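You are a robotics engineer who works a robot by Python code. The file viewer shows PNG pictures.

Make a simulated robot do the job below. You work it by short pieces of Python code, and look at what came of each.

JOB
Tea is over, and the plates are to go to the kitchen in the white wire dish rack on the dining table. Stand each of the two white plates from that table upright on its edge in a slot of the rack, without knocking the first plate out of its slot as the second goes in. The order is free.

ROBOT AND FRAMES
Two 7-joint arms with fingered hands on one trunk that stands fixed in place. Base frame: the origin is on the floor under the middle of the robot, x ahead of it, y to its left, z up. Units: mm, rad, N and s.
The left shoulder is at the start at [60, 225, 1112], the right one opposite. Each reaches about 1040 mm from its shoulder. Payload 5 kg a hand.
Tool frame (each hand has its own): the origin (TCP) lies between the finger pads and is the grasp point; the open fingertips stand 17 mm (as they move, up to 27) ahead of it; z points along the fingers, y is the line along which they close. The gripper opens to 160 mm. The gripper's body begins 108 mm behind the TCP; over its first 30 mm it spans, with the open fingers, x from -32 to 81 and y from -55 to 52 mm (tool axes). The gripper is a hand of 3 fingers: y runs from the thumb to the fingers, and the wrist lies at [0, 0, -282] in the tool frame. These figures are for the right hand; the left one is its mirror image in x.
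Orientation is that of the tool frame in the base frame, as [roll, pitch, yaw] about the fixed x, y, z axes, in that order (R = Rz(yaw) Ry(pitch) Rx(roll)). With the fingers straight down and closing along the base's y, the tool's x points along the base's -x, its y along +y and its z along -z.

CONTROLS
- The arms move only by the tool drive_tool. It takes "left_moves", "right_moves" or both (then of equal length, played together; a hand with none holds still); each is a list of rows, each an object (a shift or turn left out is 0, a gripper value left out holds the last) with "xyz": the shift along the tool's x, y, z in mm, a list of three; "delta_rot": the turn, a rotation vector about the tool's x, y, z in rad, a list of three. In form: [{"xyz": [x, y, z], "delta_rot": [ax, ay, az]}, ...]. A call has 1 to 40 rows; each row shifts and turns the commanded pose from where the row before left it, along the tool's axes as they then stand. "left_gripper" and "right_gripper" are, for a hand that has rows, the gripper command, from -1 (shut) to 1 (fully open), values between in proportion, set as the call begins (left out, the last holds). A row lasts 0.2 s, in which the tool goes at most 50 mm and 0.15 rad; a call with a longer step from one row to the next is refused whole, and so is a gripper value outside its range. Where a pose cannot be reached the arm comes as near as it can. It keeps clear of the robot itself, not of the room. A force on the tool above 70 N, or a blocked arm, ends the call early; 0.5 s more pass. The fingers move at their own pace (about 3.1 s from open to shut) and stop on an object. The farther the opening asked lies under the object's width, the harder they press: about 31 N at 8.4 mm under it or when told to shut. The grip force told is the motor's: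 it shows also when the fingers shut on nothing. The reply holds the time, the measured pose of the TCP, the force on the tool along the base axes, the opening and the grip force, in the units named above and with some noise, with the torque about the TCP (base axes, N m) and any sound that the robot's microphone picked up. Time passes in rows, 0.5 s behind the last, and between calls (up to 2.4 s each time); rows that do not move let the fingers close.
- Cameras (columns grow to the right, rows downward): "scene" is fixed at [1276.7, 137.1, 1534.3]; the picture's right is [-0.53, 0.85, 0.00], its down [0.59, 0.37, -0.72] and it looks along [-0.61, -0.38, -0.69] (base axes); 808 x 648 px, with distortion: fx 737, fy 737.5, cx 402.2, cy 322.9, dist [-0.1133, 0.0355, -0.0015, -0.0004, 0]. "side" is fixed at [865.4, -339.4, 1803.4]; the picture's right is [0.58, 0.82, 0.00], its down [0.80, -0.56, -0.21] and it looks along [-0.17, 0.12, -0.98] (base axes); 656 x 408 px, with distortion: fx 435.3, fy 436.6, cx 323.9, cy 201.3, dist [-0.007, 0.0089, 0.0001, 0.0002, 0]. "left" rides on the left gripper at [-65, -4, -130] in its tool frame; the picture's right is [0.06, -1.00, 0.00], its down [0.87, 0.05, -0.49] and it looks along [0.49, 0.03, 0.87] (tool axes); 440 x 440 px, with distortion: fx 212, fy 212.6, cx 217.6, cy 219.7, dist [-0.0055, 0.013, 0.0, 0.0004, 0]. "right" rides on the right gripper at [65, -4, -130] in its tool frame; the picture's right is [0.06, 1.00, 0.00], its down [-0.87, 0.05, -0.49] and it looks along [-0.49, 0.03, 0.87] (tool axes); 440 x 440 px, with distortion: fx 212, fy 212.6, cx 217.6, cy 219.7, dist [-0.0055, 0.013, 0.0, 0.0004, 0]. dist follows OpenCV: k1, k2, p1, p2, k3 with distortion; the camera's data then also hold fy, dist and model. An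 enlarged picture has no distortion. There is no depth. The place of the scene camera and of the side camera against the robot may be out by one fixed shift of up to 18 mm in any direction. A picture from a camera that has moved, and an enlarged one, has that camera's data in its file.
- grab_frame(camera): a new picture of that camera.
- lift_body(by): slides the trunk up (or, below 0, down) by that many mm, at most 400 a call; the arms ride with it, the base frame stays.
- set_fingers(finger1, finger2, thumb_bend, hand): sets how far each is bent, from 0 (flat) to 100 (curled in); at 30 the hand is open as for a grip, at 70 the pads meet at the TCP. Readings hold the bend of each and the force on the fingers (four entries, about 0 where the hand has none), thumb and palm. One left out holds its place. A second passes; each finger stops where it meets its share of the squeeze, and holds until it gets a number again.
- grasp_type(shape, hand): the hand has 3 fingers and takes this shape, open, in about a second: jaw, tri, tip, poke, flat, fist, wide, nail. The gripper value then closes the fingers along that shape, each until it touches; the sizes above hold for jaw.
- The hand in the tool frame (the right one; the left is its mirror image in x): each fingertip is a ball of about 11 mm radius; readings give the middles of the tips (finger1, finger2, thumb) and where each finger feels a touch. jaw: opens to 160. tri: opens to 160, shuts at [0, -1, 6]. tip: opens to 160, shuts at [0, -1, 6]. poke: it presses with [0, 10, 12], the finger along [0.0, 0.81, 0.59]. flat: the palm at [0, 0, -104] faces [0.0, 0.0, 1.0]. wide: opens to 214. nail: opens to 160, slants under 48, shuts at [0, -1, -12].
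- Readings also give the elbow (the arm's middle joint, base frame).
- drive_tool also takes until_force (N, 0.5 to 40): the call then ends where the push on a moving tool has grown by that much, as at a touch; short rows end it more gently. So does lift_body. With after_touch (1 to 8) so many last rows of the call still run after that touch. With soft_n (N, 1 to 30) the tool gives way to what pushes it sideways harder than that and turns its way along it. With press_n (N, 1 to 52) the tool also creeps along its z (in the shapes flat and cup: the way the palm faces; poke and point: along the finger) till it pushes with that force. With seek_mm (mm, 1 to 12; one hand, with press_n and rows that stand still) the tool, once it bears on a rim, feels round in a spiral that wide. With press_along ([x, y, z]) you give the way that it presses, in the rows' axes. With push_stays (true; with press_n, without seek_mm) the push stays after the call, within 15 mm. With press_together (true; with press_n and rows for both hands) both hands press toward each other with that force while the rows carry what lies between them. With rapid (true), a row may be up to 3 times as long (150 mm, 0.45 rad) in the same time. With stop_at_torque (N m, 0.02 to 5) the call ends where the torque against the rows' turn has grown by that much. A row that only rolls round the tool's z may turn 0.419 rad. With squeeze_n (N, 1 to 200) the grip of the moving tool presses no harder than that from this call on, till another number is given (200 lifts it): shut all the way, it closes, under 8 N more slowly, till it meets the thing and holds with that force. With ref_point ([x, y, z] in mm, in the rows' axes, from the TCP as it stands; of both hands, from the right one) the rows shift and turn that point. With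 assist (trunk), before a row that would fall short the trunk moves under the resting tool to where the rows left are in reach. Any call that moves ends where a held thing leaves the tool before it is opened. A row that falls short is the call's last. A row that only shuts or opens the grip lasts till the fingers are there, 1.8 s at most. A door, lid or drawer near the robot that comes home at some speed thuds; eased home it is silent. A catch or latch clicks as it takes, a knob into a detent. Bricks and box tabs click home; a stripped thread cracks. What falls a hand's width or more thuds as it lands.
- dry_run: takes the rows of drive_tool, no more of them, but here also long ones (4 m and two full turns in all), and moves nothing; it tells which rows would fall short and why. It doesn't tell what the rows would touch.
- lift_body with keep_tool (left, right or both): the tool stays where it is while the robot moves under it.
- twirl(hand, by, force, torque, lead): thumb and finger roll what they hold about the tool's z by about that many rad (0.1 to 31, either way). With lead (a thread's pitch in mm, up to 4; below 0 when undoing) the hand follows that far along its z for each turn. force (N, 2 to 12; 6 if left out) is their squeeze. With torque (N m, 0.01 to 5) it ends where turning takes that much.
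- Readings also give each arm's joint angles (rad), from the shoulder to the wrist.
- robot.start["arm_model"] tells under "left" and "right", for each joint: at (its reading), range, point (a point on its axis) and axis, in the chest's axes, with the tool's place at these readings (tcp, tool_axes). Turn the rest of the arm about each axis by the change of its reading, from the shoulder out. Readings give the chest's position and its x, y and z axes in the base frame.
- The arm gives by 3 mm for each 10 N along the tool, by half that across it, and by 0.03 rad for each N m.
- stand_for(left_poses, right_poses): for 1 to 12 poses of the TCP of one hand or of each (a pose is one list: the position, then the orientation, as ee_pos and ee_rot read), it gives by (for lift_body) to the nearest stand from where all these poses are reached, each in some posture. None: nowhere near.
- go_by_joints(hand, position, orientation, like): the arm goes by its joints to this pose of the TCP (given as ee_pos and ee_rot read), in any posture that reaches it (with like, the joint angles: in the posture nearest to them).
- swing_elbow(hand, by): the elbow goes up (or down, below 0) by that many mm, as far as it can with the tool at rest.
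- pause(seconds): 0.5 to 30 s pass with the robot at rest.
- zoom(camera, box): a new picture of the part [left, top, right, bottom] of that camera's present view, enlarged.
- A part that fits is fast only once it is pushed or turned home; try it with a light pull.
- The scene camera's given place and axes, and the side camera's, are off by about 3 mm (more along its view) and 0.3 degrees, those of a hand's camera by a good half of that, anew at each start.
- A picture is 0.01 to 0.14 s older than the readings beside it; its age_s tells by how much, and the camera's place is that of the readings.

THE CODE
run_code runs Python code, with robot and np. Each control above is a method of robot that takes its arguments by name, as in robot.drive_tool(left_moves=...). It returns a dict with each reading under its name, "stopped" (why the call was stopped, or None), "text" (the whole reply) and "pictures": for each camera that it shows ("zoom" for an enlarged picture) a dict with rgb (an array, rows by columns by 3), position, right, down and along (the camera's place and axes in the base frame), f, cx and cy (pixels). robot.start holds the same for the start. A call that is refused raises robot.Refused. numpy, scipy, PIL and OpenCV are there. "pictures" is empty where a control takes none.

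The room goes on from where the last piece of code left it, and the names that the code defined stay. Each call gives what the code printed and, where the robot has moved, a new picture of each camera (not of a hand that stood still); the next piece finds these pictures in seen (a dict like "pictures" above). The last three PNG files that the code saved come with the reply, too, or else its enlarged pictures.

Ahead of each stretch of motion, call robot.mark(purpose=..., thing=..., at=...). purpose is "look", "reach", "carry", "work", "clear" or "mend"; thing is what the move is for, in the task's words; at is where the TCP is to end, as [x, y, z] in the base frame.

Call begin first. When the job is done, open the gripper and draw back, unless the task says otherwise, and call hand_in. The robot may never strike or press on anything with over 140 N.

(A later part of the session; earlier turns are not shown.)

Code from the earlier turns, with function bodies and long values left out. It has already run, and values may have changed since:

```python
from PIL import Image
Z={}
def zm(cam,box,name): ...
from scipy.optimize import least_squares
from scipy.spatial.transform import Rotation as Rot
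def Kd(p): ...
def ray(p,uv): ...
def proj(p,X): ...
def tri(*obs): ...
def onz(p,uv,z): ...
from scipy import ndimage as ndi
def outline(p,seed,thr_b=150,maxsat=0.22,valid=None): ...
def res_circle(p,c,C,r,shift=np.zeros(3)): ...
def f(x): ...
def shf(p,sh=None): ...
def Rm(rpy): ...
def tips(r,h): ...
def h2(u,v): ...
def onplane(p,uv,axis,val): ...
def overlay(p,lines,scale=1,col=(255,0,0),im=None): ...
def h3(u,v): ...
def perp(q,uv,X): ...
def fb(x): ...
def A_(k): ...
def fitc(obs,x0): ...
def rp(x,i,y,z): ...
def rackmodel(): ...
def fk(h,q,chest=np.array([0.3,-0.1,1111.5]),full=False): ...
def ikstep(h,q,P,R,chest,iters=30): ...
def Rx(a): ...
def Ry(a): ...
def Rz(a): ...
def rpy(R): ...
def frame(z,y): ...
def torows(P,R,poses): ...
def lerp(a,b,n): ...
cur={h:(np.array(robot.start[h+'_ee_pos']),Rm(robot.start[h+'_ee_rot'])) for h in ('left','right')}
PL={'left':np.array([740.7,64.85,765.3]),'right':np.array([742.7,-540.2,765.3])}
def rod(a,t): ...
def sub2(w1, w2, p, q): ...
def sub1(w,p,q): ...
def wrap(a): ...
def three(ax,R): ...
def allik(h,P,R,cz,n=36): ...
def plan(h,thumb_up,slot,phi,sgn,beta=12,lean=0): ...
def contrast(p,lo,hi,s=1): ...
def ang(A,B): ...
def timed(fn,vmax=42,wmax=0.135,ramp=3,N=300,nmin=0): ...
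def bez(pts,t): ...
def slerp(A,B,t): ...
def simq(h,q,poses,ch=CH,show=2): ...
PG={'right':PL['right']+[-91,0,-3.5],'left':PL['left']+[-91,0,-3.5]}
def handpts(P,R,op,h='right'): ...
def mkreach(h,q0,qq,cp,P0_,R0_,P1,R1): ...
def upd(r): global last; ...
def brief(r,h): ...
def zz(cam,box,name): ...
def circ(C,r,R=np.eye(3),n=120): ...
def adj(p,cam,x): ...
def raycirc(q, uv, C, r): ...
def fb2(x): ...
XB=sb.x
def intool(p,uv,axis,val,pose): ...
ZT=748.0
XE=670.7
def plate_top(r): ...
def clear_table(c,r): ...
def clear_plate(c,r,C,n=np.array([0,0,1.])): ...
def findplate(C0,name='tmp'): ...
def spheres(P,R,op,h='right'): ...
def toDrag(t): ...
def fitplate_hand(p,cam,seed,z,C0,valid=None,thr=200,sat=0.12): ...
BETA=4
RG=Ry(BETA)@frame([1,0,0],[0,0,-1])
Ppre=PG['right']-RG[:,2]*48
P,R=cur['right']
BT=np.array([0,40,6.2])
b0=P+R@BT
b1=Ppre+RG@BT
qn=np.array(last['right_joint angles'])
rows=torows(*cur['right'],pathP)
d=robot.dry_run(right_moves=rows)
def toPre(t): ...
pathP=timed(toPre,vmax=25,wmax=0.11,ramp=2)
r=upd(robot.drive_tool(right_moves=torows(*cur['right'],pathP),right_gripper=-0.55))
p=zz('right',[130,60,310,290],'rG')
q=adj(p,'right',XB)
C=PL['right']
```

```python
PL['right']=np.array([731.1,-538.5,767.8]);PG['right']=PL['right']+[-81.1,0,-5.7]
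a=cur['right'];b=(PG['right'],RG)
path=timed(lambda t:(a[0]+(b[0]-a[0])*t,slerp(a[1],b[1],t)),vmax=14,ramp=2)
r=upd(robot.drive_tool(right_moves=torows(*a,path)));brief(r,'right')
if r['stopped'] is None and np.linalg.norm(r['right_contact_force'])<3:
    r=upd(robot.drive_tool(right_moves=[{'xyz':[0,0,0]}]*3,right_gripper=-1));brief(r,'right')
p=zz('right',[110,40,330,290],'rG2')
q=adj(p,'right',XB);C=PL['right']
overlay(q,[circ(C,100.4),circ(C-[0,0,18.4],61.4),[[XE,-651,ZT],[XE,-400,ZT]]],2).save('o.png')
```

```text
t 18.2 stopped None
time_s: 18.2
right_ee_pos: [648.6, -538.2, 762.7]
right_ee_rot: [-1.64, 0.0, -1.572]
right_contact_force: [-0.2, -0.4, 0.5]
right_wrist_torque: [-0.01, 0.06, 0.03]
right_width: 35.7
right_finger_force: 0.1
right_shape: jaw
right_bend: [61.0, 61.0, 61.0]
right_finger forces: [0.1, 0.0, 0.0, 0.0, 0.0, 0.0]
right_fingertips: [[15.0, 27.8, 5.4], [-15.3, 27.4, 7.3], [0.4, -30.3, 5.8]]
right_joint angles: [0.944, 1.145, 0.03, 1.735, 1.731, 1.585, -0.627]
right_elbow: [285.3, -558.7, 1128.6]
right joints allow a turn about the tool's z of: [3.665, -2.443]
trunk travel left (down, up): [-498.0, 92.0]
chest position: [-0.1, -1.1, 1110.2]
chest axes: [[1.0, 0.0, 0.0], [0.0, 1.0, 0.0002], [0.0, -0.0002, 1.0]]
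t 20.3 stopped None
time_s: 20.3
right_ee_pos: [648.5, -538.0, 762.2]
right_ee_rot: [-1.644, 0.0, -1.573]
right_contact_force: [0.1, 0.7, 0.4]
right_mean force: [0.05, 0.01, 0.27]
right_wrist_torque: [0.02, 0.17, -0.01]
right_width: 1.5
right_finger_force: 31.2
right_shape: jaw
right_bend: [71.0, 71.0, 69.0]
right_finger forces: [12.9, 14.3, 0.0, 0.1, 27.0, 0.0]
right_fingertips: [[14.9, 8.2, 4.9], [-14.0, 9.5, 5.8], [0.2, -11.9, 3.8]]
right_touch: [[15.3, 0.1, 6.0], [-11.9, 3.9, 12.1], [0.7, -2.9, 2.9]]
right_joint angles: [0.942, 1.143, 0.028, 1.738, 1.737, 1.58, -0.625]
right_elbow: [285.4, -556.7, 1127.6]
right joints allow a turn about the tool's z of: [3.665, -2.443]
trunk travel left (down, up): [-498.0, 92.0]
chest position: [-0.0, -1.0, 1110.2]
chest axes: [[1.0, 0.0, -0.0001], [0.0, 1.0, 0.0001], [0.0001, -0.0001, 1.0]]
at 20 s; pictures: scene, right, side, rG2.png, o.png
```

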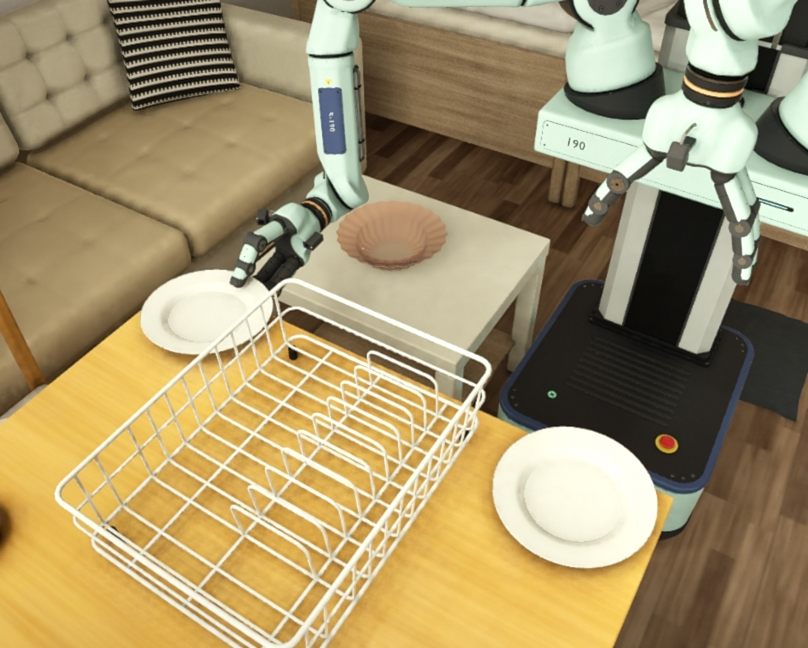

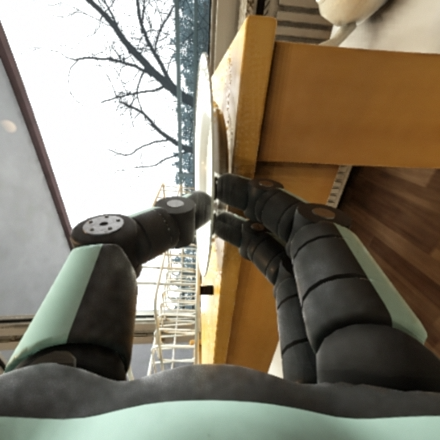

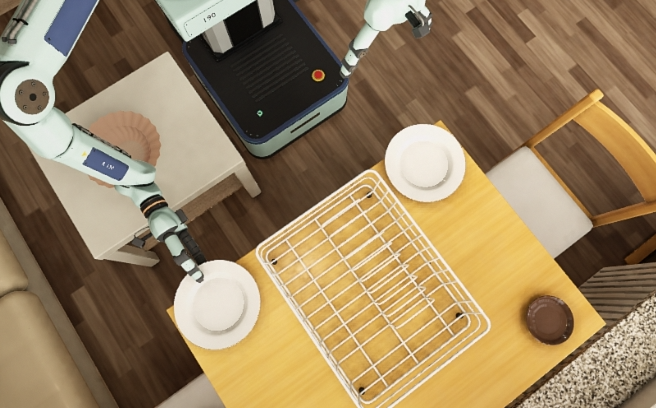

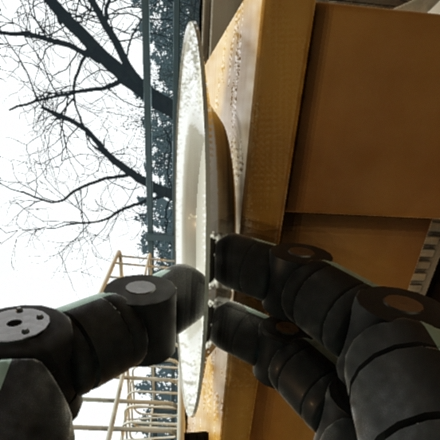

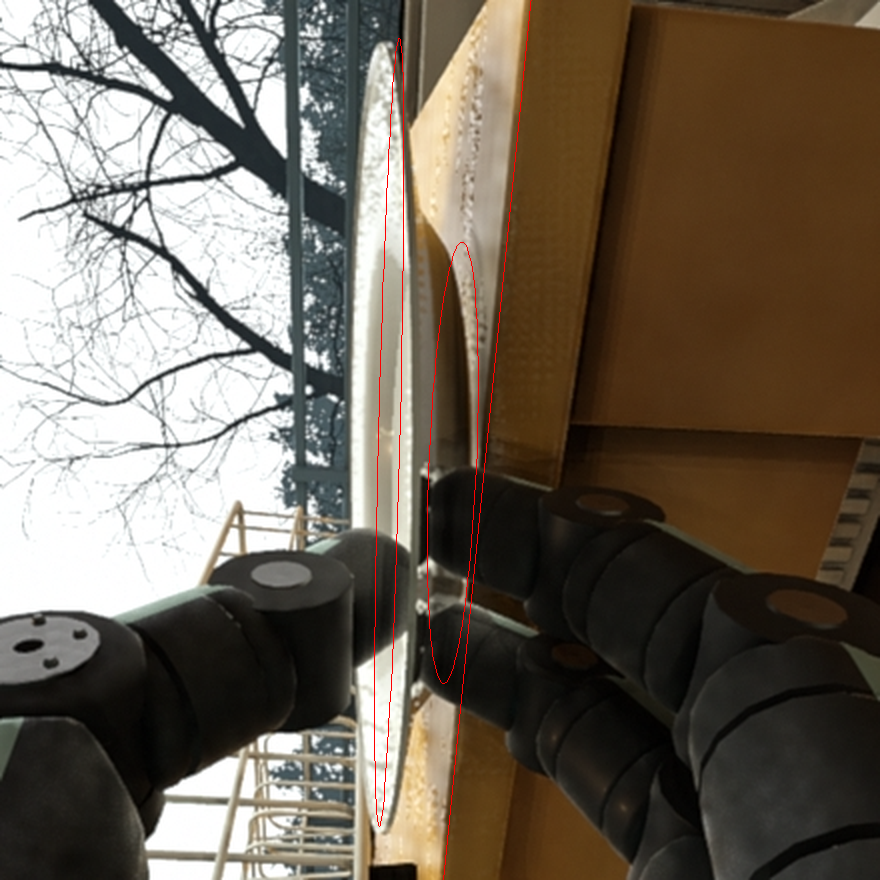

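```python
def nframe(n):
    n=n/np.linalg.norm(n);a=np.cross(n,[0.1,1,0.05]);a/=np.linalg.norm(a);return np.array([a,np.cross(n,a),n]).T
def zoomon(cam,C,name,rad=125):
    q=adj(robot.grab_frame(camera=cam)['pictures'][cam],cam,XB);u,v=proj(q,C)[0];d=(C-q['position'])@q['along'];w=rad*q['f']/d;H,W_=q['rgb'].shape[:2]
    box=[int(max(0,u-w)),int(max(0,v-w)),int(min(W_,u+w)),int(min(H,v+w))]
    p=robot.zoom(camera=cam,box=box)['pictures']['zoom'];Z[name]=p;return adj(p,cam,XB)
def edges(q,C,n,rng,r=100.3,N=90):
    g=ndi.gaussian_filter(q['rgb'][...,2].astype(float),0.8)
    pts=circ(C,r,nframe(n),N+1)[:-1];uv=proj(q,pts);c=uv.mean(0);out=[]
    for i in range(N):
        t=uv[(i+1)%N]-uv[i-1];nn=np.array([t[1],-t[0]]);nn/=np.linalg.norm(nn)
        if nn@(uv[i]-c)<0: nn=-nn
        s=np.arange(-rng,rng+0.01,0.5);P_=uv[i]+s[:,None]*nn
        if (P_<1).any() or (P_[:,0]>g.shape[1]-2).any() or (P_[:,1]>g.shape[0]-2).any(): continue
        val=ndi.map_coordinates(g,[P_[:,1],P_[:,0]],order=1);dd=-np.gradient(val);j=np.argmax(dd)
        if dd[j]>4 and 0<j<len(s)-1: out.append(P_[j])
    return np.array(out).reshape(-1,2)
def circres(q,uv,C,n,r=100.3):
    N=720;F=nframe(n);pts=circ(C,r,F,N+1)[:-1];V=ray(q,uv);d=pts-q['position'];dn=d/np.linalg.norm(d,axis=1,keepdims=True)
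    i=np.argmax(V@dn.T,axis=1);t=pts[(i+1)%N]-pts[i-1];m=np.cross(V,t);m/=np.linalg.norm(m,axis=1,keepdims=True);return (m*d[i]).sum(1)
def fitpose(views,C,n,rngs=(20,8,4),manual=[]):
    for rg in rngs:
        E=[edges(q,C,n,rg) for q in views];F=nframe(n)
        def f(x):
            nn=n+F[:,0]*x[3]/100+F[:,1]*x[4]/100
            return np.concatenate([circres(q,e,x[:3],nn) for q,e in list(zip(views,E))+manual if len(e)])
        s=least_squares(f,np.r_[C,0,0],loss='cauchy',f_scale=0.7,diff_step=None,x_scale=1.0)
        C=s.x[:3];n=n+F[:,0]*s.x[3]/100+F[:,1]*s.x[4]/100;n=n/np.linalg.norm(n)
    return C,n,np.median(abs(s.fun)),E
def platelines(C,n): F=nframe(n);return [circ(C,100.3,F),circ(C-n*18.4,61.4,F)]
def montage(ims,name='o.png'):
    W=Image.new('RGB',(sum(i.width for i in ims),max(i.height for i in ims)));x=0
    for i in ims: W.paste(i,(x,0));x+=i.width
    W.save(name)
C=PL['right']+[0,0,6];n=Ry(-5)@[0,0,1.]
V=[zoomon('side',C,'a1'),zoomon('scene',C,'a2')];qh=adj(Z['rG2'],'right',XB)
man=[(qh,np.array([h2(*u) for u in [(386,42),(358,250),(352,450),(358,720),(383,832),(415,300),(418,450),(408,150),(411,720)]]))]
C,n,e,E=fitpose(V,C,n,manual=man);print(C,n,e)
P,R=cur['right'];CT=R.T@(C-P);NT=R.T@n;print('in tool',CT,NT,np.degrees(np.arcsin(NT[2])))
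montage([overlay(q,platelines(C,n)[:1]) for q in V]+[overlay(qh,platelines(C,n),2)])
```

```text
[ 730.07 -538.3   772.02] [-0.07  0.    1.  ] 0.19065217993590977
in tool [  0.12 -15.76  80.63] [-0.   -0.99 -0.14] -8.187364636235266
at 20 s; pictures: none, as the robot has not moved
```

```python
from scipy.spatial import cKDTree
top=[(rr,plate_top(rr)) for rr in np.linspace(0,100.3,202)]
bot=[(rr,np.interp(rr,[0,50,55,61.4,71,100.3],[-19.8,-19.8,-19.8,-18.4,-9.8,-1.2])) for rr in np.linspace(0,100.3,202)]
PT=cKDTree(np.array(top+bot))
def sdplate(X,C,n):
    d=X-C;z=d@n;rr=np.linalg.norm(d-np.outer(z,n),axis=1);dist=PT.query(np.c_[rr,z])[0]
    ins=(rr<100.3)&(z<plate_top(rr))&(z>np.interp(rr,[55,61.4,71,100.3],[-19.8,-18.4,-9.8,-1.2]));return np.where(ins,-dist,dist)
def dens(l,step=2):
    l=np.array(l);return np.vstack([np.linspace(a,b,max(2,int(np.linalg.norm(b-a)/step))) for a,b in zip(l,l[1:])])
def hoop(i):
    l=rackmodel()[i];return dens(l+[l[0]])
def nrm(lean): return Ry(lean)@np.array([-1.,0,0])
HP=[hoop(i) for i in range(10)]
for lean in (8,4.5,0,-3,-6):
    out=[]
    for zc in (945,930,915,900,885,870,858):
        xs=np.arange(-25,40,0.5);x0_=XB[27]+XB[28]*3;ok=[]
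        for dx in xs:
            C=np.array([x0_+dx,-189,zc]);n=nrm(lean)
            a=HP[3];b=HP[4]
            c=min(sdplate(a,C,n).min(),sdplate(b,C,n).min())-2
            xb=C[0]-100*np.sin(np.radians(lean));xh=x0_+0.08*(zc-100-771)
            ok.append(c>0 and xh<xb<xh+30)
        ok=np.array(ok);out.append((zc,xs[ok].min(),xs[ok].max()) if ok.any() else (zc,None))
    print(lean,[tuple(float(v) if v is not None else None for v in o) for o in out])
def toolpose(C,lean,phi,CT,NT):
    n=nrm(lean);down=Ry(lean)@Rx(phi)@np.array([0,0,-1.])
    e=CT-NT*(CT@NT);e/=np.linalg.norm(e)
    R=np.array([n,down,np.cross(n,down)]).T@np.array([NT,e,np.cross(NT,e)])
    return C-R@CT,R
for slot in (2,3):
  for lean in (4.5,0,-3):
    o=[]
    for zc in (965,857):
        P,R=toolpose(np.array([XB[27]+XB[28]*slot+12+0.08*(zc-857),-189,zc]),lean,8,CT,NT);w=P-282*R[:,2]
        o+=[w.round(),[round(np.linalg.norm(w-[60,-225,cz])) for cz in (1111,1200)]]
    print(slot,lean,o)
```

```text
8 [(945.0, 22.5, 39.5), (930.0, 20.5, 38.5), (915.0, 19.0, 28.0), (900.0, 18.0, 21.0), (885.0, 17.0, 19.0), (870.0, 16.5, 17.0), (858.0, 15.0, 15.0)]
4.5 [(945.0, 16.5, 39.5), (930.0, 15.0, 33.5), (915.0, 14.0, 24.5), (900.0, 13.0, 18.0), (885.0, 11.5, 16.5), (870.0, 10.5, 15.5), (858.0, 9.5, 14.5)]
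0 [(945.0, 8.5, 31.5), (930.0, 8.5, 27.0), (915.0, 7.5, 20.5), (900.0, 6.0, 14.0), (885.0, 5.0, 14.0), (870.0, 4.0, 13.5), (858.0, 3.0, 13.0)]
-3 [(945.0, 3.5, 26.5), (930.0, 3.5, 23.0), (915.0, 3.0, 17.5), (900.0, 2.0, 11.0), (885.0, 1.0, 11.5), (870.0, 0.0, 12.0), (858.0, -1.0, 12.0)]
-6 [(945.0, -1.5, 21.5), (930.0, -1.0, 19.0), (915.0, -1.0, 15.0), (900.0, -1.0, 8.0), (885.0, -1.5, 9.5), (870.0, -2.5, 10.5), (858.0, -3.5, 10.0)]
2 4.5 [array([ 798., -239., 1324.]), [768, 749], array([ 789., -239., 1216.]), [737, 730]]
2 0 [array([ 770., -239., 1323.]), [741, 721], array([ 761., -239., 1215.]), [709, 702]]
2 -3 [array([ 751., -239., 1320.]), [722, 702], array([ 743., -239., 1212.]), [690, 683]]
3 4.5 [array([ 828., -239., 1324.]), [797, 778], array([ 819., -239., 1216.]), [767, 760]]
3 0 [array([ 800., -239., 1323.]), [770, 750], array([ 791., -239., 1215.]), [739, 732]]
3 -3 [array([ 781., -239., 1320.]), [751, 731], array([ 773., -239., 1212.]), [720, 713]]
at 20 s; pictures: none, as the robot has not moved
```

```python
CT0,NT0=CT.copy(),NT.copy()
a=cur['right'];b=(a[0]+[-4,4,60],a[1])
hov=toolpose(np.array([XB[27]+2*XB[28]+10,-189,975]),0,8,CT,NT)
robot.mark(purpose='carry',thing='right white plate to a slot of the dish rack',at=[float(v) for v in hov[0]-[0,0,118]])
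path=timed(lambda t:(a[0]+(b[0]-a[0])*t,a[1]),vmax=16,ramp=3)
r=upd(robot.drive_tool(right_moves=torows(*a,path)));brief(r,'right')
P,R=cur['right'];C=P+R@CT+[0,0,-6];n=R@Rx(0)@NT;n=Ry(5)@n
V=[zoomon('side',C,'a1'),zoomon('scene',C,'a2')];zz('right',[110,40,330,290],'rG3');qh=adj(Z['rG3'],'right',XB)
C,n,e,E=fitpose(V,C,n,rngs=(30,15,8,4));print(C,n,e)
CT=R.T@(C-P);NT=R.T@n;print('in tool',CT,NT,np.degrees(np.arcsin(NT[2])))
montage([overlay(q,platelines(C,n)[:1]) for q in V]+[overlay(qh,platelines(C,n),2)])
```

```text
t 22.0 stopped None
time_s: 22.0
right_ee_pos: [645.4, -534.7, 821.6]
right_ee_rot: [-1.649, -0.001, -1.572]
right_contact_force: [-0.4, -0.1, -3.1]
right_wrist_torque: [-0.01, 0.2, -0.01]
right_width: 1.5
right_finger_force: 30.8
right_shape: jaw
right_bend: [71.0, 70.0, 69.0]
right_finger forces: [13.4, 15.7, 0.1, 0.0, 26.5, 0.0]
right_fingertips: [[14.9, 8.2, 4.9], [-14.0, 9.5, 5.8], [0.2, -11.9, 3.8]]
right_touch: [[15.4, 0.9, 6.2], [-12.3, 4.7, 13.4], [-0.1, -2.7, 2.5]]
right_joint angles: [0.923, 0.995, 0.031, 1.883, 1.768, 1.564, -0.621]
right_elbow: [278.9, -556.3, 1187.4]
right joints allow a turn about the tool's z of: [3.665, -2.443]
trunk travel left (down, up): [-498.0, 92.0]
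chest position: [0.1, -1.1, 1110.2]
chest axes: [[1.0, 0.0, -0.0002], [0.0, 1.0, 0.0002], [0.0002, -0.0002, 1.0]]
[ 725.73 -534.78  830.94] [-0.06  0.    1.  ] 0.19984060491060518
in tool [ -0.01 -15.59  79.35] [ 0.   -0.99 -0.13] -7.75182700618097
at 22 s; pictures: scene, right, side, rG3.png
```

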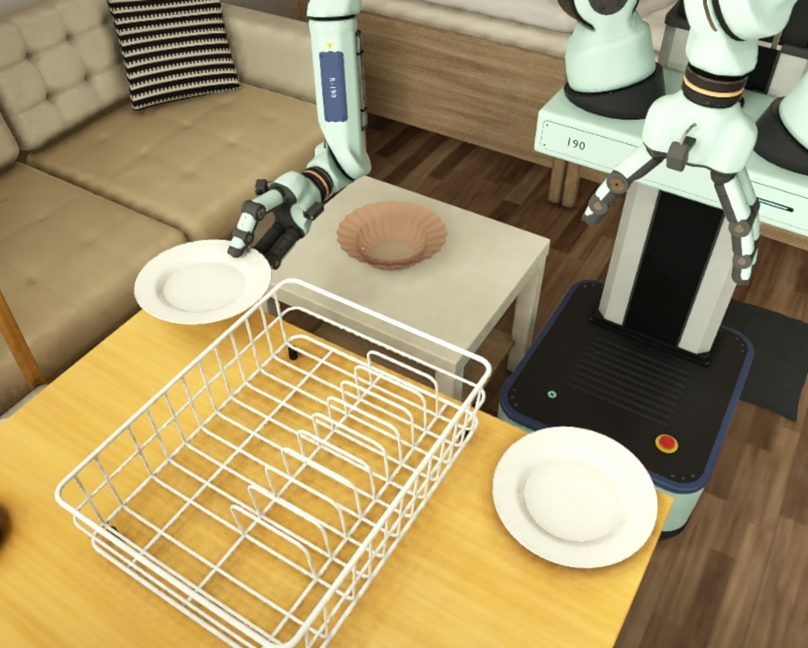

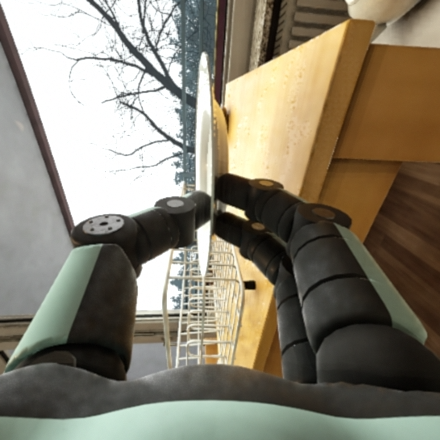

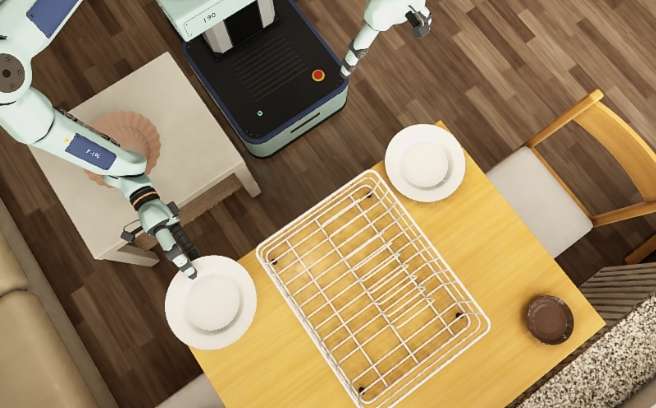

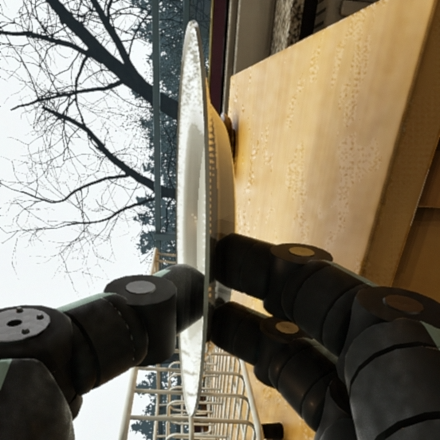

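```python
RIM=dens([[689,-396,872],[689,-76,872],[1130,-76,872],[1130,-396,872],[689,-396,872]],4)
RACKPTS=np.vstack([RIM]+HP)
def clear_rack(C,n): return sdplate(RACKPTS,C,n).min()-3
def hand_rack(P,R,op,h):
    c,rr=spheres(P,R,op,h);return (np.linalg.norm(c[:,None]-RACKPTS[None],axis=2).min(1)-rr-3).min()
h='right';qn=np.array(last['right_joint angles'])
Ch=np.array([XB[27]+2*XB[28]+9,-189.5,966])
hov=toolpose(Ch,-0.5,8,CT,NT)
Q=allik(h,*hov,1111,72);Q=Q[(Q[:,5]>0)];qq=Q[np.argsort(np.linalg.norm((Q-qn)*[2,2,1.5,1,.3,.5,.5],axis=1))[0]];print(qq)
P,R=cur[h];Cs=P+R@CT
def mkcarry(h,qn,qq,cps,P,R,hov,CT,ease=1.0):
    f=mkreach(h,qn,qq,[],P,R,*hov);Cs=P+R@CT;Ce=hov[0]+hov[1]@CT
    def fn(t):
        Rr=f(t**ease)[1];return bez([Cs]+cps+[Ce],t)-Rr@CT,Rr
    return fn
pathC=timed(mkcarry(h,qn,qq,[[720,-500,965],[750,-290,1020]],P,R,hov,CT,1.15),vmax=35,wmax=0.125,ramp=3);print(len(pathC))
q=simq(h,qn,pathC,show=3)
print([round(clear_rack(p+r_@CT,r_@NT)) for p,r_ in pathC]);print([round(hand_rack(p,r_,3,h)) for p,r_ in pathC])
print([round((r_@[1,0,0])[2],2) for p,r_ in pathC])
rows=torows(P,R,pathC);d=robot.dry_run(right_moves=rows+torows(*hov,[(hov[0]-[0,0,110],hov[1])]));print(d['text'])
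```

```text
[ 0.09  0.96  0.48  0.77 -1.13  1.66 -0.24]
30
0 [ 645. -535.  826.] [ 1.    0.03 -0.06] [ 0.93  0.99  0.03  1.86  1.72  1.56 -0.6 ] dq 0.04 0.0 [ 364. -542.  845.]
3 [ 650. -539.  853.] [0.96 0.27 0.05] [ 0.99  1.03  0.03  1.65  1.35  1.63 -0.47] dq 0.16 0.0 [ 379. -614.  840.]
6 [ 667. -535.  883.] [0.81 0.57 0.14] [ 0.99  1.13  0.06  1.24  0.91  1.8  -0.33] dq 0.15 0.0 [ 438. -695.  843.]
9 [ 692. -519.  912.] [0.57 0.81 0.14] [ 0.92  1.34  0.12  0.62  0.49  2.13 -0.24] dq 0.26 0.0 [ 531. -747.  873.]
12 [ 723. -491.  944.] [0.29 0.96 0.04] [ 0.8   1.4   0.15  0.34  0.13  2.41 -0.38] dq 0.10 38.5 [ 598. -729.  939.]
15 [ 753. -449.  976.] [ 0.04  0.99 -0.16] [ 0.71  1.33  0.36  0.34 -0.2   2.39 -0.43] dq 0.11 60.2 [ 657. -682. 1021.]
18 [ 778. -397. 1008.] [-0.14  0.9  -0.41] [ 0.59  1.24  0.58  0.34 -0.54  2.3  -0.45] dq 0.11 69.9 [ 713. -608. 1126.]
21 [ 794. -336. 1035.] [-0.19  0.72 -0.67] [ 0.42  1.16  0.67  0.34 -0.85  2.24 -0.54] dq 0.10 68.4 [ 752. -508. 1232.]
24 [ 801. -272. 1050.] [-0.1   0.46 -0.88] [ 0.21  1.12  0.59  0.34 -1.11  2.15 -0.63] dq 0.08 39.5 [ 775. -385. 1305.]
27 [ 799. -215. 1049.] [ 0.08  0.21 -0.97] [ 0.1   1.05  0.53  0.55 -1.2   1.87 -0.42] dq 0.25 0.0 [ 775. -274. 1323.]
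29 [ 798. -201. 1046.] [ 0.14  0.14 -0.98] [ 0.11  0.97  0.55  0.77 -1.19  1.68 -0.23] dq 0.06 0.0 [ 758. -240. 1322.]
[48, 40, 29, 18, 11, 10, 13, 18, 22, 25, 27, 29, 30, 31, 30, 29, 27, 27, 27, 29, 32, 37, 44, 42, 35, 30, 28, 20, 17, 16]
[128, 127, 125, 123, 120, 117, 113, 109, 105, 100, 96, 92, 88, 85, 84, 85, 87, 91, 99, 109, 123, 138, 155, 170, 183, 182, 181, 180, 179, 178]
[np.float64(0.01), np.float64(0.02), np.float64(0.05), np.float64(0.09), np.float64(0.13), np.float64(0.19), np.float64(0.24), np.float64(0.31), np.float64(0.37), np.float64(0.43), np.float64(0.49), np.float64(0.55), np.float64(0.6), np.float64(0.65), np.float64(0.69), np.float64(0.72), np.float64(0.74), np.float64(0.75), np.float64(0.75), np.float64(0.73), np.float64(0.7), np.float64(0.65), np.float64(0.6), np.float64(0.53), np.float64(0.45), np.float64(0.37), np.float64(0.28), np.float64(0.21), np.float64(0.16), np.float64(0.14)]
right hand would fall short: row 11, 12, 13, 14, 15, 16, 17, 18, 19, 20, 21, 22, 23, 24, 25, 26, 27 (row 11: the arm is stretched; short by 5.0 mm and 0.035 rad; another posture of the arm reaches the last pose; with assist the robot looks for a place from which the rows are in reach)
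right fingertips at the last pose, as now bent (base frame): [[805.0, -184.0, 937.0], [807.0, -214.0, 932.0], [786.0, -199.0, 933.0]]
at 22 s; pictures: scene, side
```

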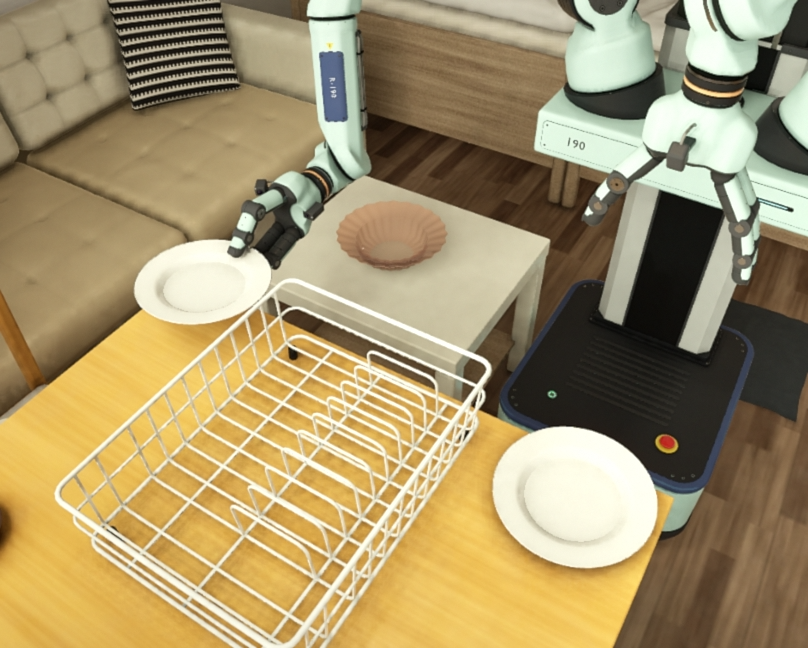

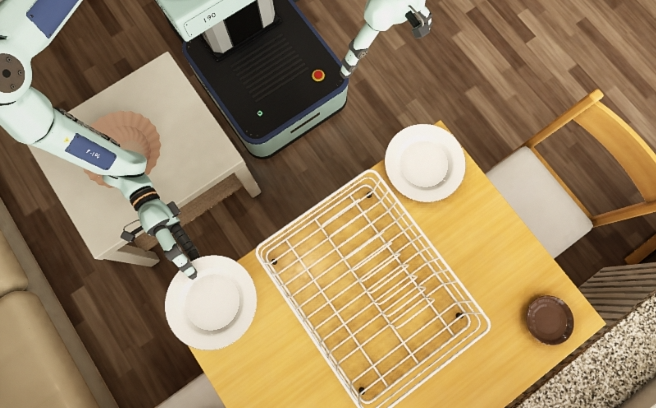

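```python
from scipy.optimize import minimize
def geod(R0,R1,sgn):
    w=Rot.from_matrix(R1@R0.T).as_rotvec();a=np.linalg.norm(w);ax=w/a
    if np.sign(ax[2])!=sgn: ax=-ax;a=2*np.pi-a
    return ax,a
def optcarry(h,P,R,hov,CT,NT,sgn,x0,extra=None,dmax=738):
    ax,a=geod(R,hov[1],sgn);Cs=P+R@CT;Ce=hov[0]+hov[1]@CT;Sh=np.array([60,225 if h=='left' else -225,1110])
    def mk(x):
        def fn(t):
            s=bez([[0],[x[6]/100],[x[7]/100],[1]],t)[0];Rr=rod(ax,a*s)@R;return bez([Cs,x[:3],x[3:6],Ce],t)-Rr@CT,Rr
        return fn
    ts=np.linspace(0,1,21);need=np.minimum(35,14+(1-ts)*130)
    RP=RACKPTS[::3] if extra is None else np.vstack([RACKPTS[::3],extra])
    def cost(x):
        f=mk(x);ps=[f(t) for t in ts];Pp=np.array([p for p,_ in ps])
        L=np.linalg.norm(np.diff(Pp,axis=0),axis=1).sum()
        wd=np.array([np.linalg.norm(p-282*r_[:,2]-Sh) for p,r_ in ps]);cl=np.array([sdplate(RP,p+r_@CT,r_@NT).min()-3 for p,r_ in ps])
        return L+0.5*(np.maximum(0,wd-dmax)**2).sum()+0.5*(np.maximum(0,need-cl)**2).sum()+0.02*((x[6]-28)**2+(x[7]-75)**2)
    s=minimize(cost,x0,method='Nelder-Mead',options=dict(maxfev=700,initial_simplex=np.vstack([x0,x0+np.diag([40]*6+[10,10])])));print(s.x,s.fun,np.degrees(a),ax)
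    return mk(s.x)
fC=optcarry(h,P,R,hov,CT,NT,1,np.array([690,-480,990,720,-220,1020,25,75.]))
pathC=timed(fC,vmax=35,wmax=0.125,ramp=3);print(len(pathC))
q=simq(h,qn,pathC,show=3)
print([round(clear_rack(p+r_@CT,r_@NT)) for p,r_ in pathC]);print([round(hand_rack(p,r_,3,h)) for p,r_ in pathC])
rows=torows(P,R,pathC);d=robot.dry_run(right_moves=rows+torows(*hov,[(hov[0]-[0,0,110],hov[1])]));print(d['text'])
```

```text
[ 795.87 -583.15 1016.82  776.22 -119.88 1006.11   -1.84   59.47] 501.59093891124104 174.2479671314696 [-0.73 -0.05  0.68]
29
0 [ 648. -536.  830.] [ 1.   -0.   -0.08] [ 0.92  0.98  0.03  1.88  1.78  1.55 -0.6 ] dq 0.02 0.0 [ 368. -536.  852.]
3 [ 675. -527.  901.] [ 0.99  0.08 -0.08] [ 0.85  0.83  0.02  1.9   1.76  1.43 -0.53] dq 0.06 0.0 [ 395. -550.  922.]
6 [ 696. -479.  953.] [ 0.95  0.3  -0.11] [ 0.78  0.73  0.    1.85  1.56  1.31 -0.54] dq 0.07 0.0 [ 429. -564.  984.]
9 [ 713. -430.  982.] [ 0.85  0.49 -0.2 ] [ 0.69  0.67 -0.02  1.76  1.33  1.19 -0.5 ] dq 0.08 0.0 [ 474. -568. 1039.]
12 [ 730. -381. 1005.] [ 0.71  0.62 -0.34] [ 0.56  0.63 -0.04  1.64  1.05  1.11 -0.41] dq 0.10 0.0 [ 530. -555. 1101.]
15 [ 748. -333. 1024.] [ 0.55  0.66 -0.5 ] [ 0.39  0.63 -0.09  1.48  0.73  1.09 -0.3 ] dq 0.11 0.0 [ 592. -519. 1166.]
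18 [ 765. -286. 1039.] [ 0.4   0.62 -0.67] [ 0.21  0.67 -0.15  1.3   0.39  1.16 -0.21] dq 0.11 0.0 [ 652. -461. 1228.]
21 [ 780. -243. 1048.] [ 0.27  0.5  -0.82] [ 0.04  0.75 -0.21  1.1   0.07  1.29 -0.22] dq 0.10 0.0 [ 704. -385. 1279.]
24 [ 791. -212. 1050.] [ 0.18  0.32 -0.93] [-0.11  0.86 -0.27  0.9  -0.21  1.46 -0.32] dq 0.09 0.0 [ 741. -302. 1312.]
27 [ 798. -201. 1047.] [ 0.15  0.16 -0.98] [-0.19  0.94 -0.32  0.78 -0.39  1.55 -0.45] dq 0.04 0.0 [ 757. -245. 1322.]
28 [ 798. -201. 1046.] [ 0.14  0.14 -0.98] [-0.2   0.94 -0.32  0.77 -0.41  1.56 -0.46] dq 0.02 0.0 [ 758. -240. 1322.]
[49, 42, 36, 34, 38, 44, 45, 50, 53, 53, 51, 50, 49, 48, 48, 48, 48, 45, 42, 39, 37, 35, 32, 28, 25, 21, 19, 17, 16]
[127, 122, 115, 105, 95, 88, 82, 78, 76, 76, 79, 84, 90, 99, 109, 120, 132, 145, 155, 162, 169, 175, 177, 178, 180, 180, 180, 179, 178]
every row is in reach
right fingertips at the last pose, as now bent (base frame): [[805.0, -185.0, 937.0], [806.0, -214.0, 932.0], [785.0, -199.0, 933.0]]
at 22 s; pictures: scene, side
```

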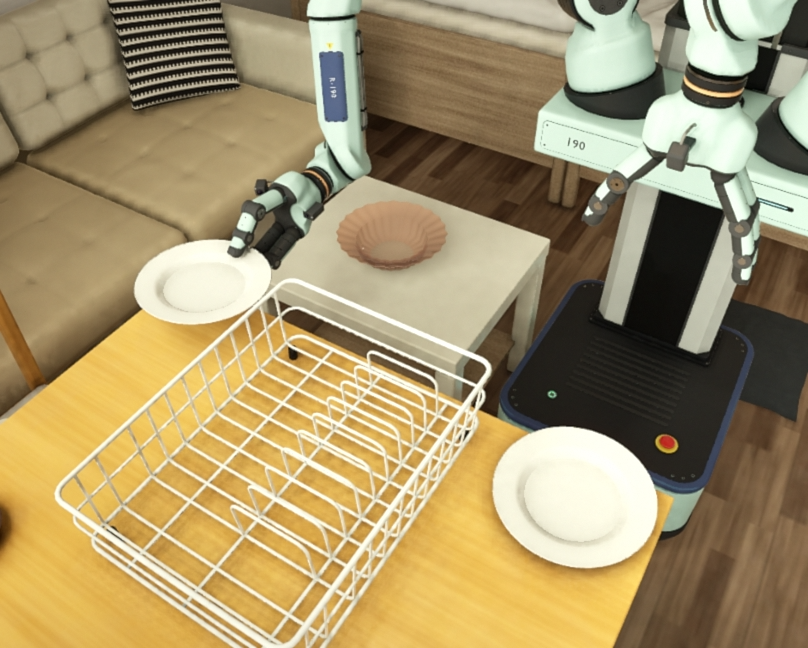

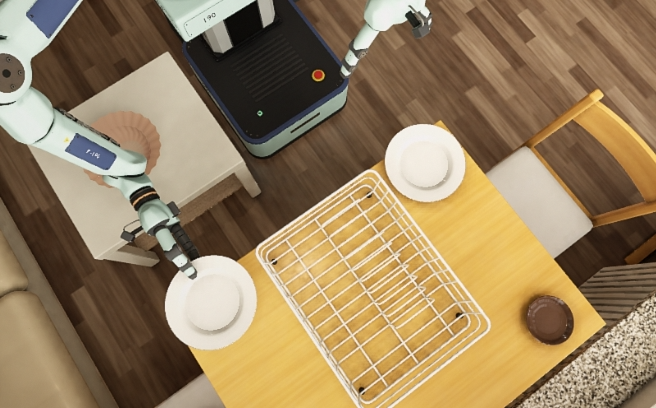

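```python
r=upd(robot.drive_tool(right_moves=rows));brief(r,'right')
P,R=cur['right'];C=P+R@CT;n=R@NT
V=[zoomon('side',C,'a1'),zoomon('scene',C,'a2')];zz('right',[110,40,330,290],'rG4');qh=adj(Z['rG4'],'right',XB)
print(C,n)
montage([overlay(q,platelines(C,n)+rackmodel()) for q in V],'o2.png');overlay(qh,platelines(C,n)+rackmodel(),3).save('o.png')
```

```text
t 28.3 stopped None
time_s: 28.3
right_ee_pos: [796.4, -200.8, 1048.1]
right_ee_rot: [2.988, -0.145, 1.576]
right_contact_force: [1.2, 0.1, -2.7]
right_wrist_torque: [-0.02, -0.04, 0.0]
right_width: 1.3
right_finger_force: 30.9
right_shape: jaw
right_bend: [71.0, 71.0, 69.0]
right_finger forces: [13.1, 13.5, 0.0, 0.0, 26.8, 0.0]
right_fingertips: [[14.9, 8.2, 4.9], [-15.2, 8.3, 5.6], [-0.2, -11.0, 4.0]]
right_touch: [[14.7, 1.3, 4.4], [-14.7, 1.1, 6.0], [0.0, -3.0, 4.8]]
right_joint angles: [-0.211, 0.922, -0.335, 0.808, -0.386, 1.532, -0.459]
right_elbow: [396.5, -245.6, 1331.0]
right joints allow a turn about the tool's z of: [4.189, -2.618]
trunk travel left (down, up): [-498.0, 92.0]
chest position: [0.3, -1.0, 1110.2]
chest axes: [[1.0, 0.0, -0.0004], [0.0, 1.0, 0.0001], [0.0004, -0.0001, 1.0]]
[ 793.07 -189.15  968.14] [-1.   -0.   -0.02]
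at 28 s; pictures: scene, right, side, rG4.png, o2.png, o.png
```

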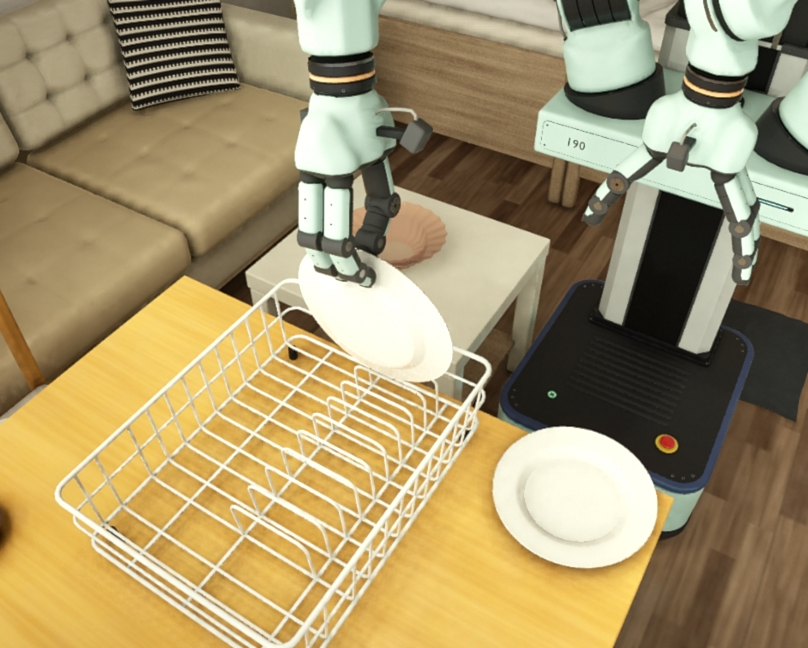

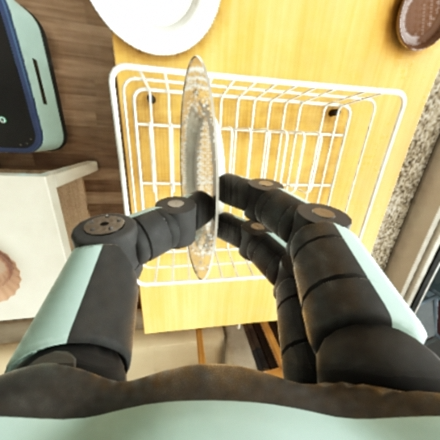

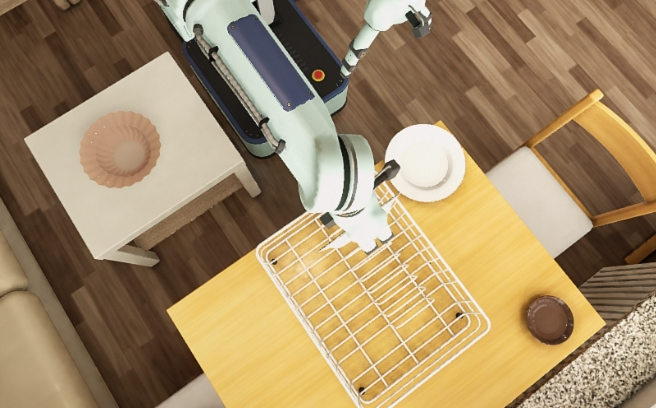

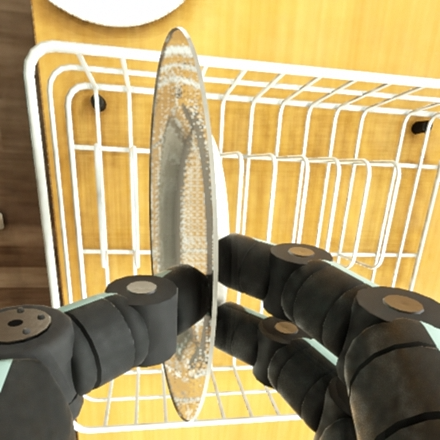

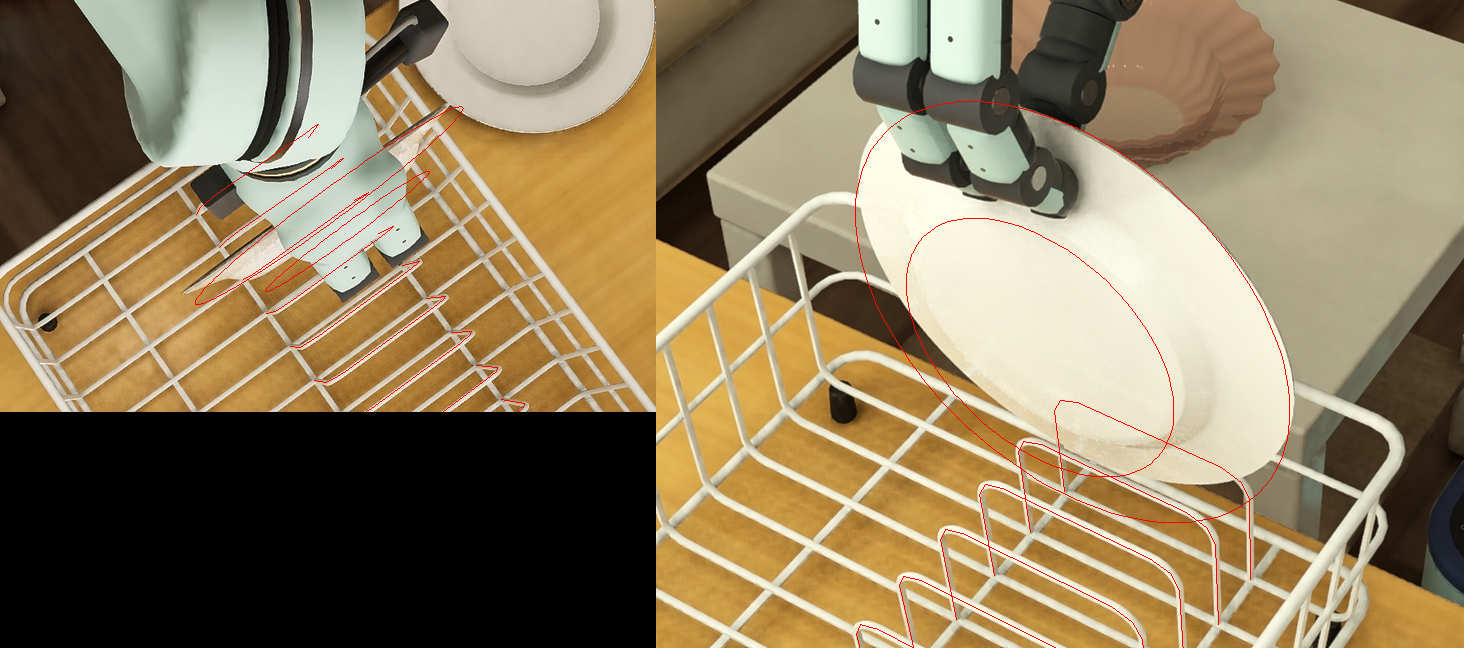

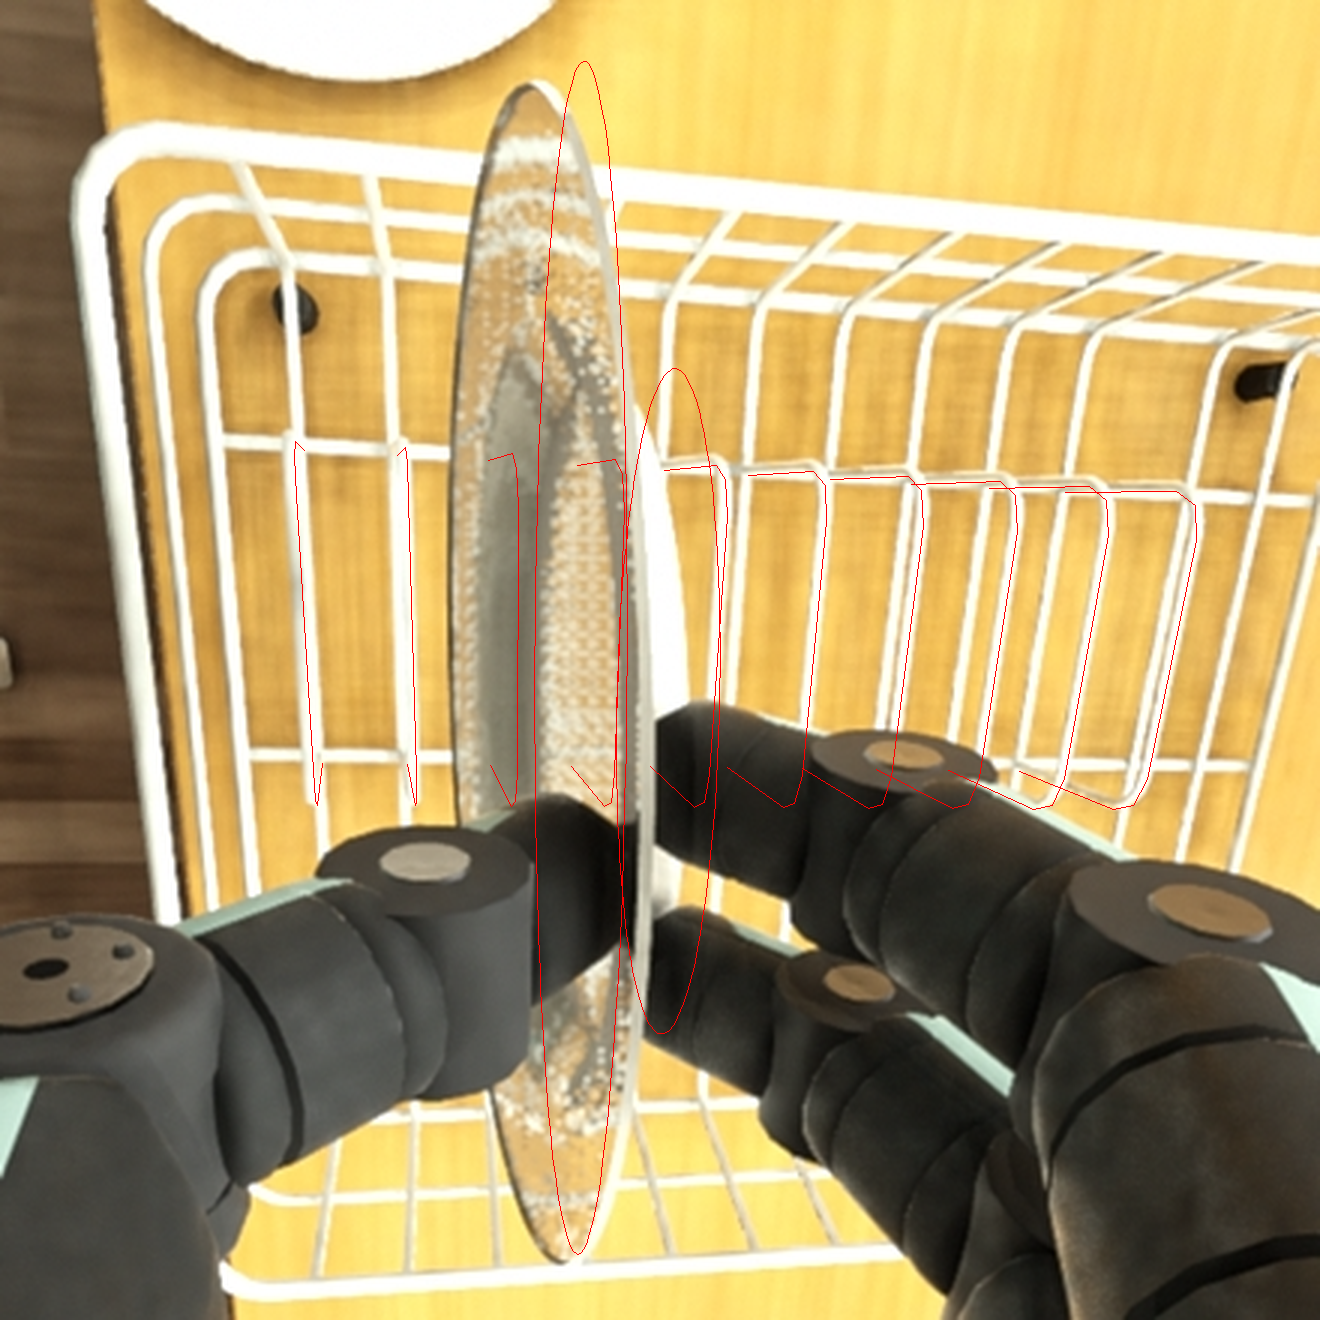

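```python
n1=Ry(7)@n;C1=P+Ry(7)@(C-P)
man=[(qh,np.array([h3(*u) for u in [(536,82),(484,160),(461,300),(450,500),(451,700),(457,800),(495,1120),(525,1220),(566,1262),(611,1200),(638,1050),(648,900),(645,650),(630,400),(605,230),(575,130)]])),
     (V[0],np.array([(184,294),(461,106)],float))]
Cf,nf,e,E=fitpose([V[1]],C1,n1,rngs=(12,6,4),manual=man);print(Cf,nf,e,'lean',np.degrees(np.arcsin(nf[2])),'yaw',np.degrees(np.arcsin(nf[1])))
print('scene only+side',fitpose([V[1]],Cf,nf,rngs=(4,4),manual=man[1:])[:3])
print('hand only',fitpose([],Cf,nf,rngs=(4,4),manual=man[:1])[:3])
CT=R.T@(Cf-P);NT=R.T@nf;print('in tool',CT,NT,np.degrees(np.arcsin(NT[2])))
# hoops as the hand camera sees them
g=qh['rgb'][...,2].astype(float)
for i in (0,1,4,5,6,7):
    X=rp(XB,i,-175,XB[32]);ds=np.arange(-5,5.01,0.25);pr_=np.zeros(len(ds))
    for yy in np.arange(-200,-160,4):
        uv=proj(qh,[rp(XB,i,yy,XB[32])+[d_,0,0] for d_ in ds]);pr_+=ndi.map_coordinates(g,[uv[:,1],uv[:,0]],order=1)
    w=np.clip(pr_-(pr_.min()+pr_.max())/2,0,None);print(i,(w*ds).sum()/w.sum())
montage([overlay(q,platelines(Cf,nf)) for q in V]+[overlay(qh,platelines(Cf,nf),2)])
```

```text
[ 783.91 -192.86  970.33] [-1.   -0.01  0.1 ] 0.16513094627077862 lean 5.592051822660915 yaw -0.3438079875051348
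scene only+side (array([ 784.21, -192.71,  970.64]), array([-1. , -0. ,  0.1]), np.float64(0.1785691187169789))
hand only (array([ 783.04, -191.8 ,  967.45]), array([-0.99, -0.01,  0.11]), np.float64(0.1949819448733967))
in tool [ -3.32 -24.26  75.29] [ 0.01 -0.97 -0.25] -14.33942936488257
0 0.6844770246202336
1 -2.3029773521658568
4 0.8854024559640388
5 -0.7788082200307013
6 -1.2889415465901752
7 -0.7452199192084241
at 28 s; pictures: none, as the robot has not moved
```

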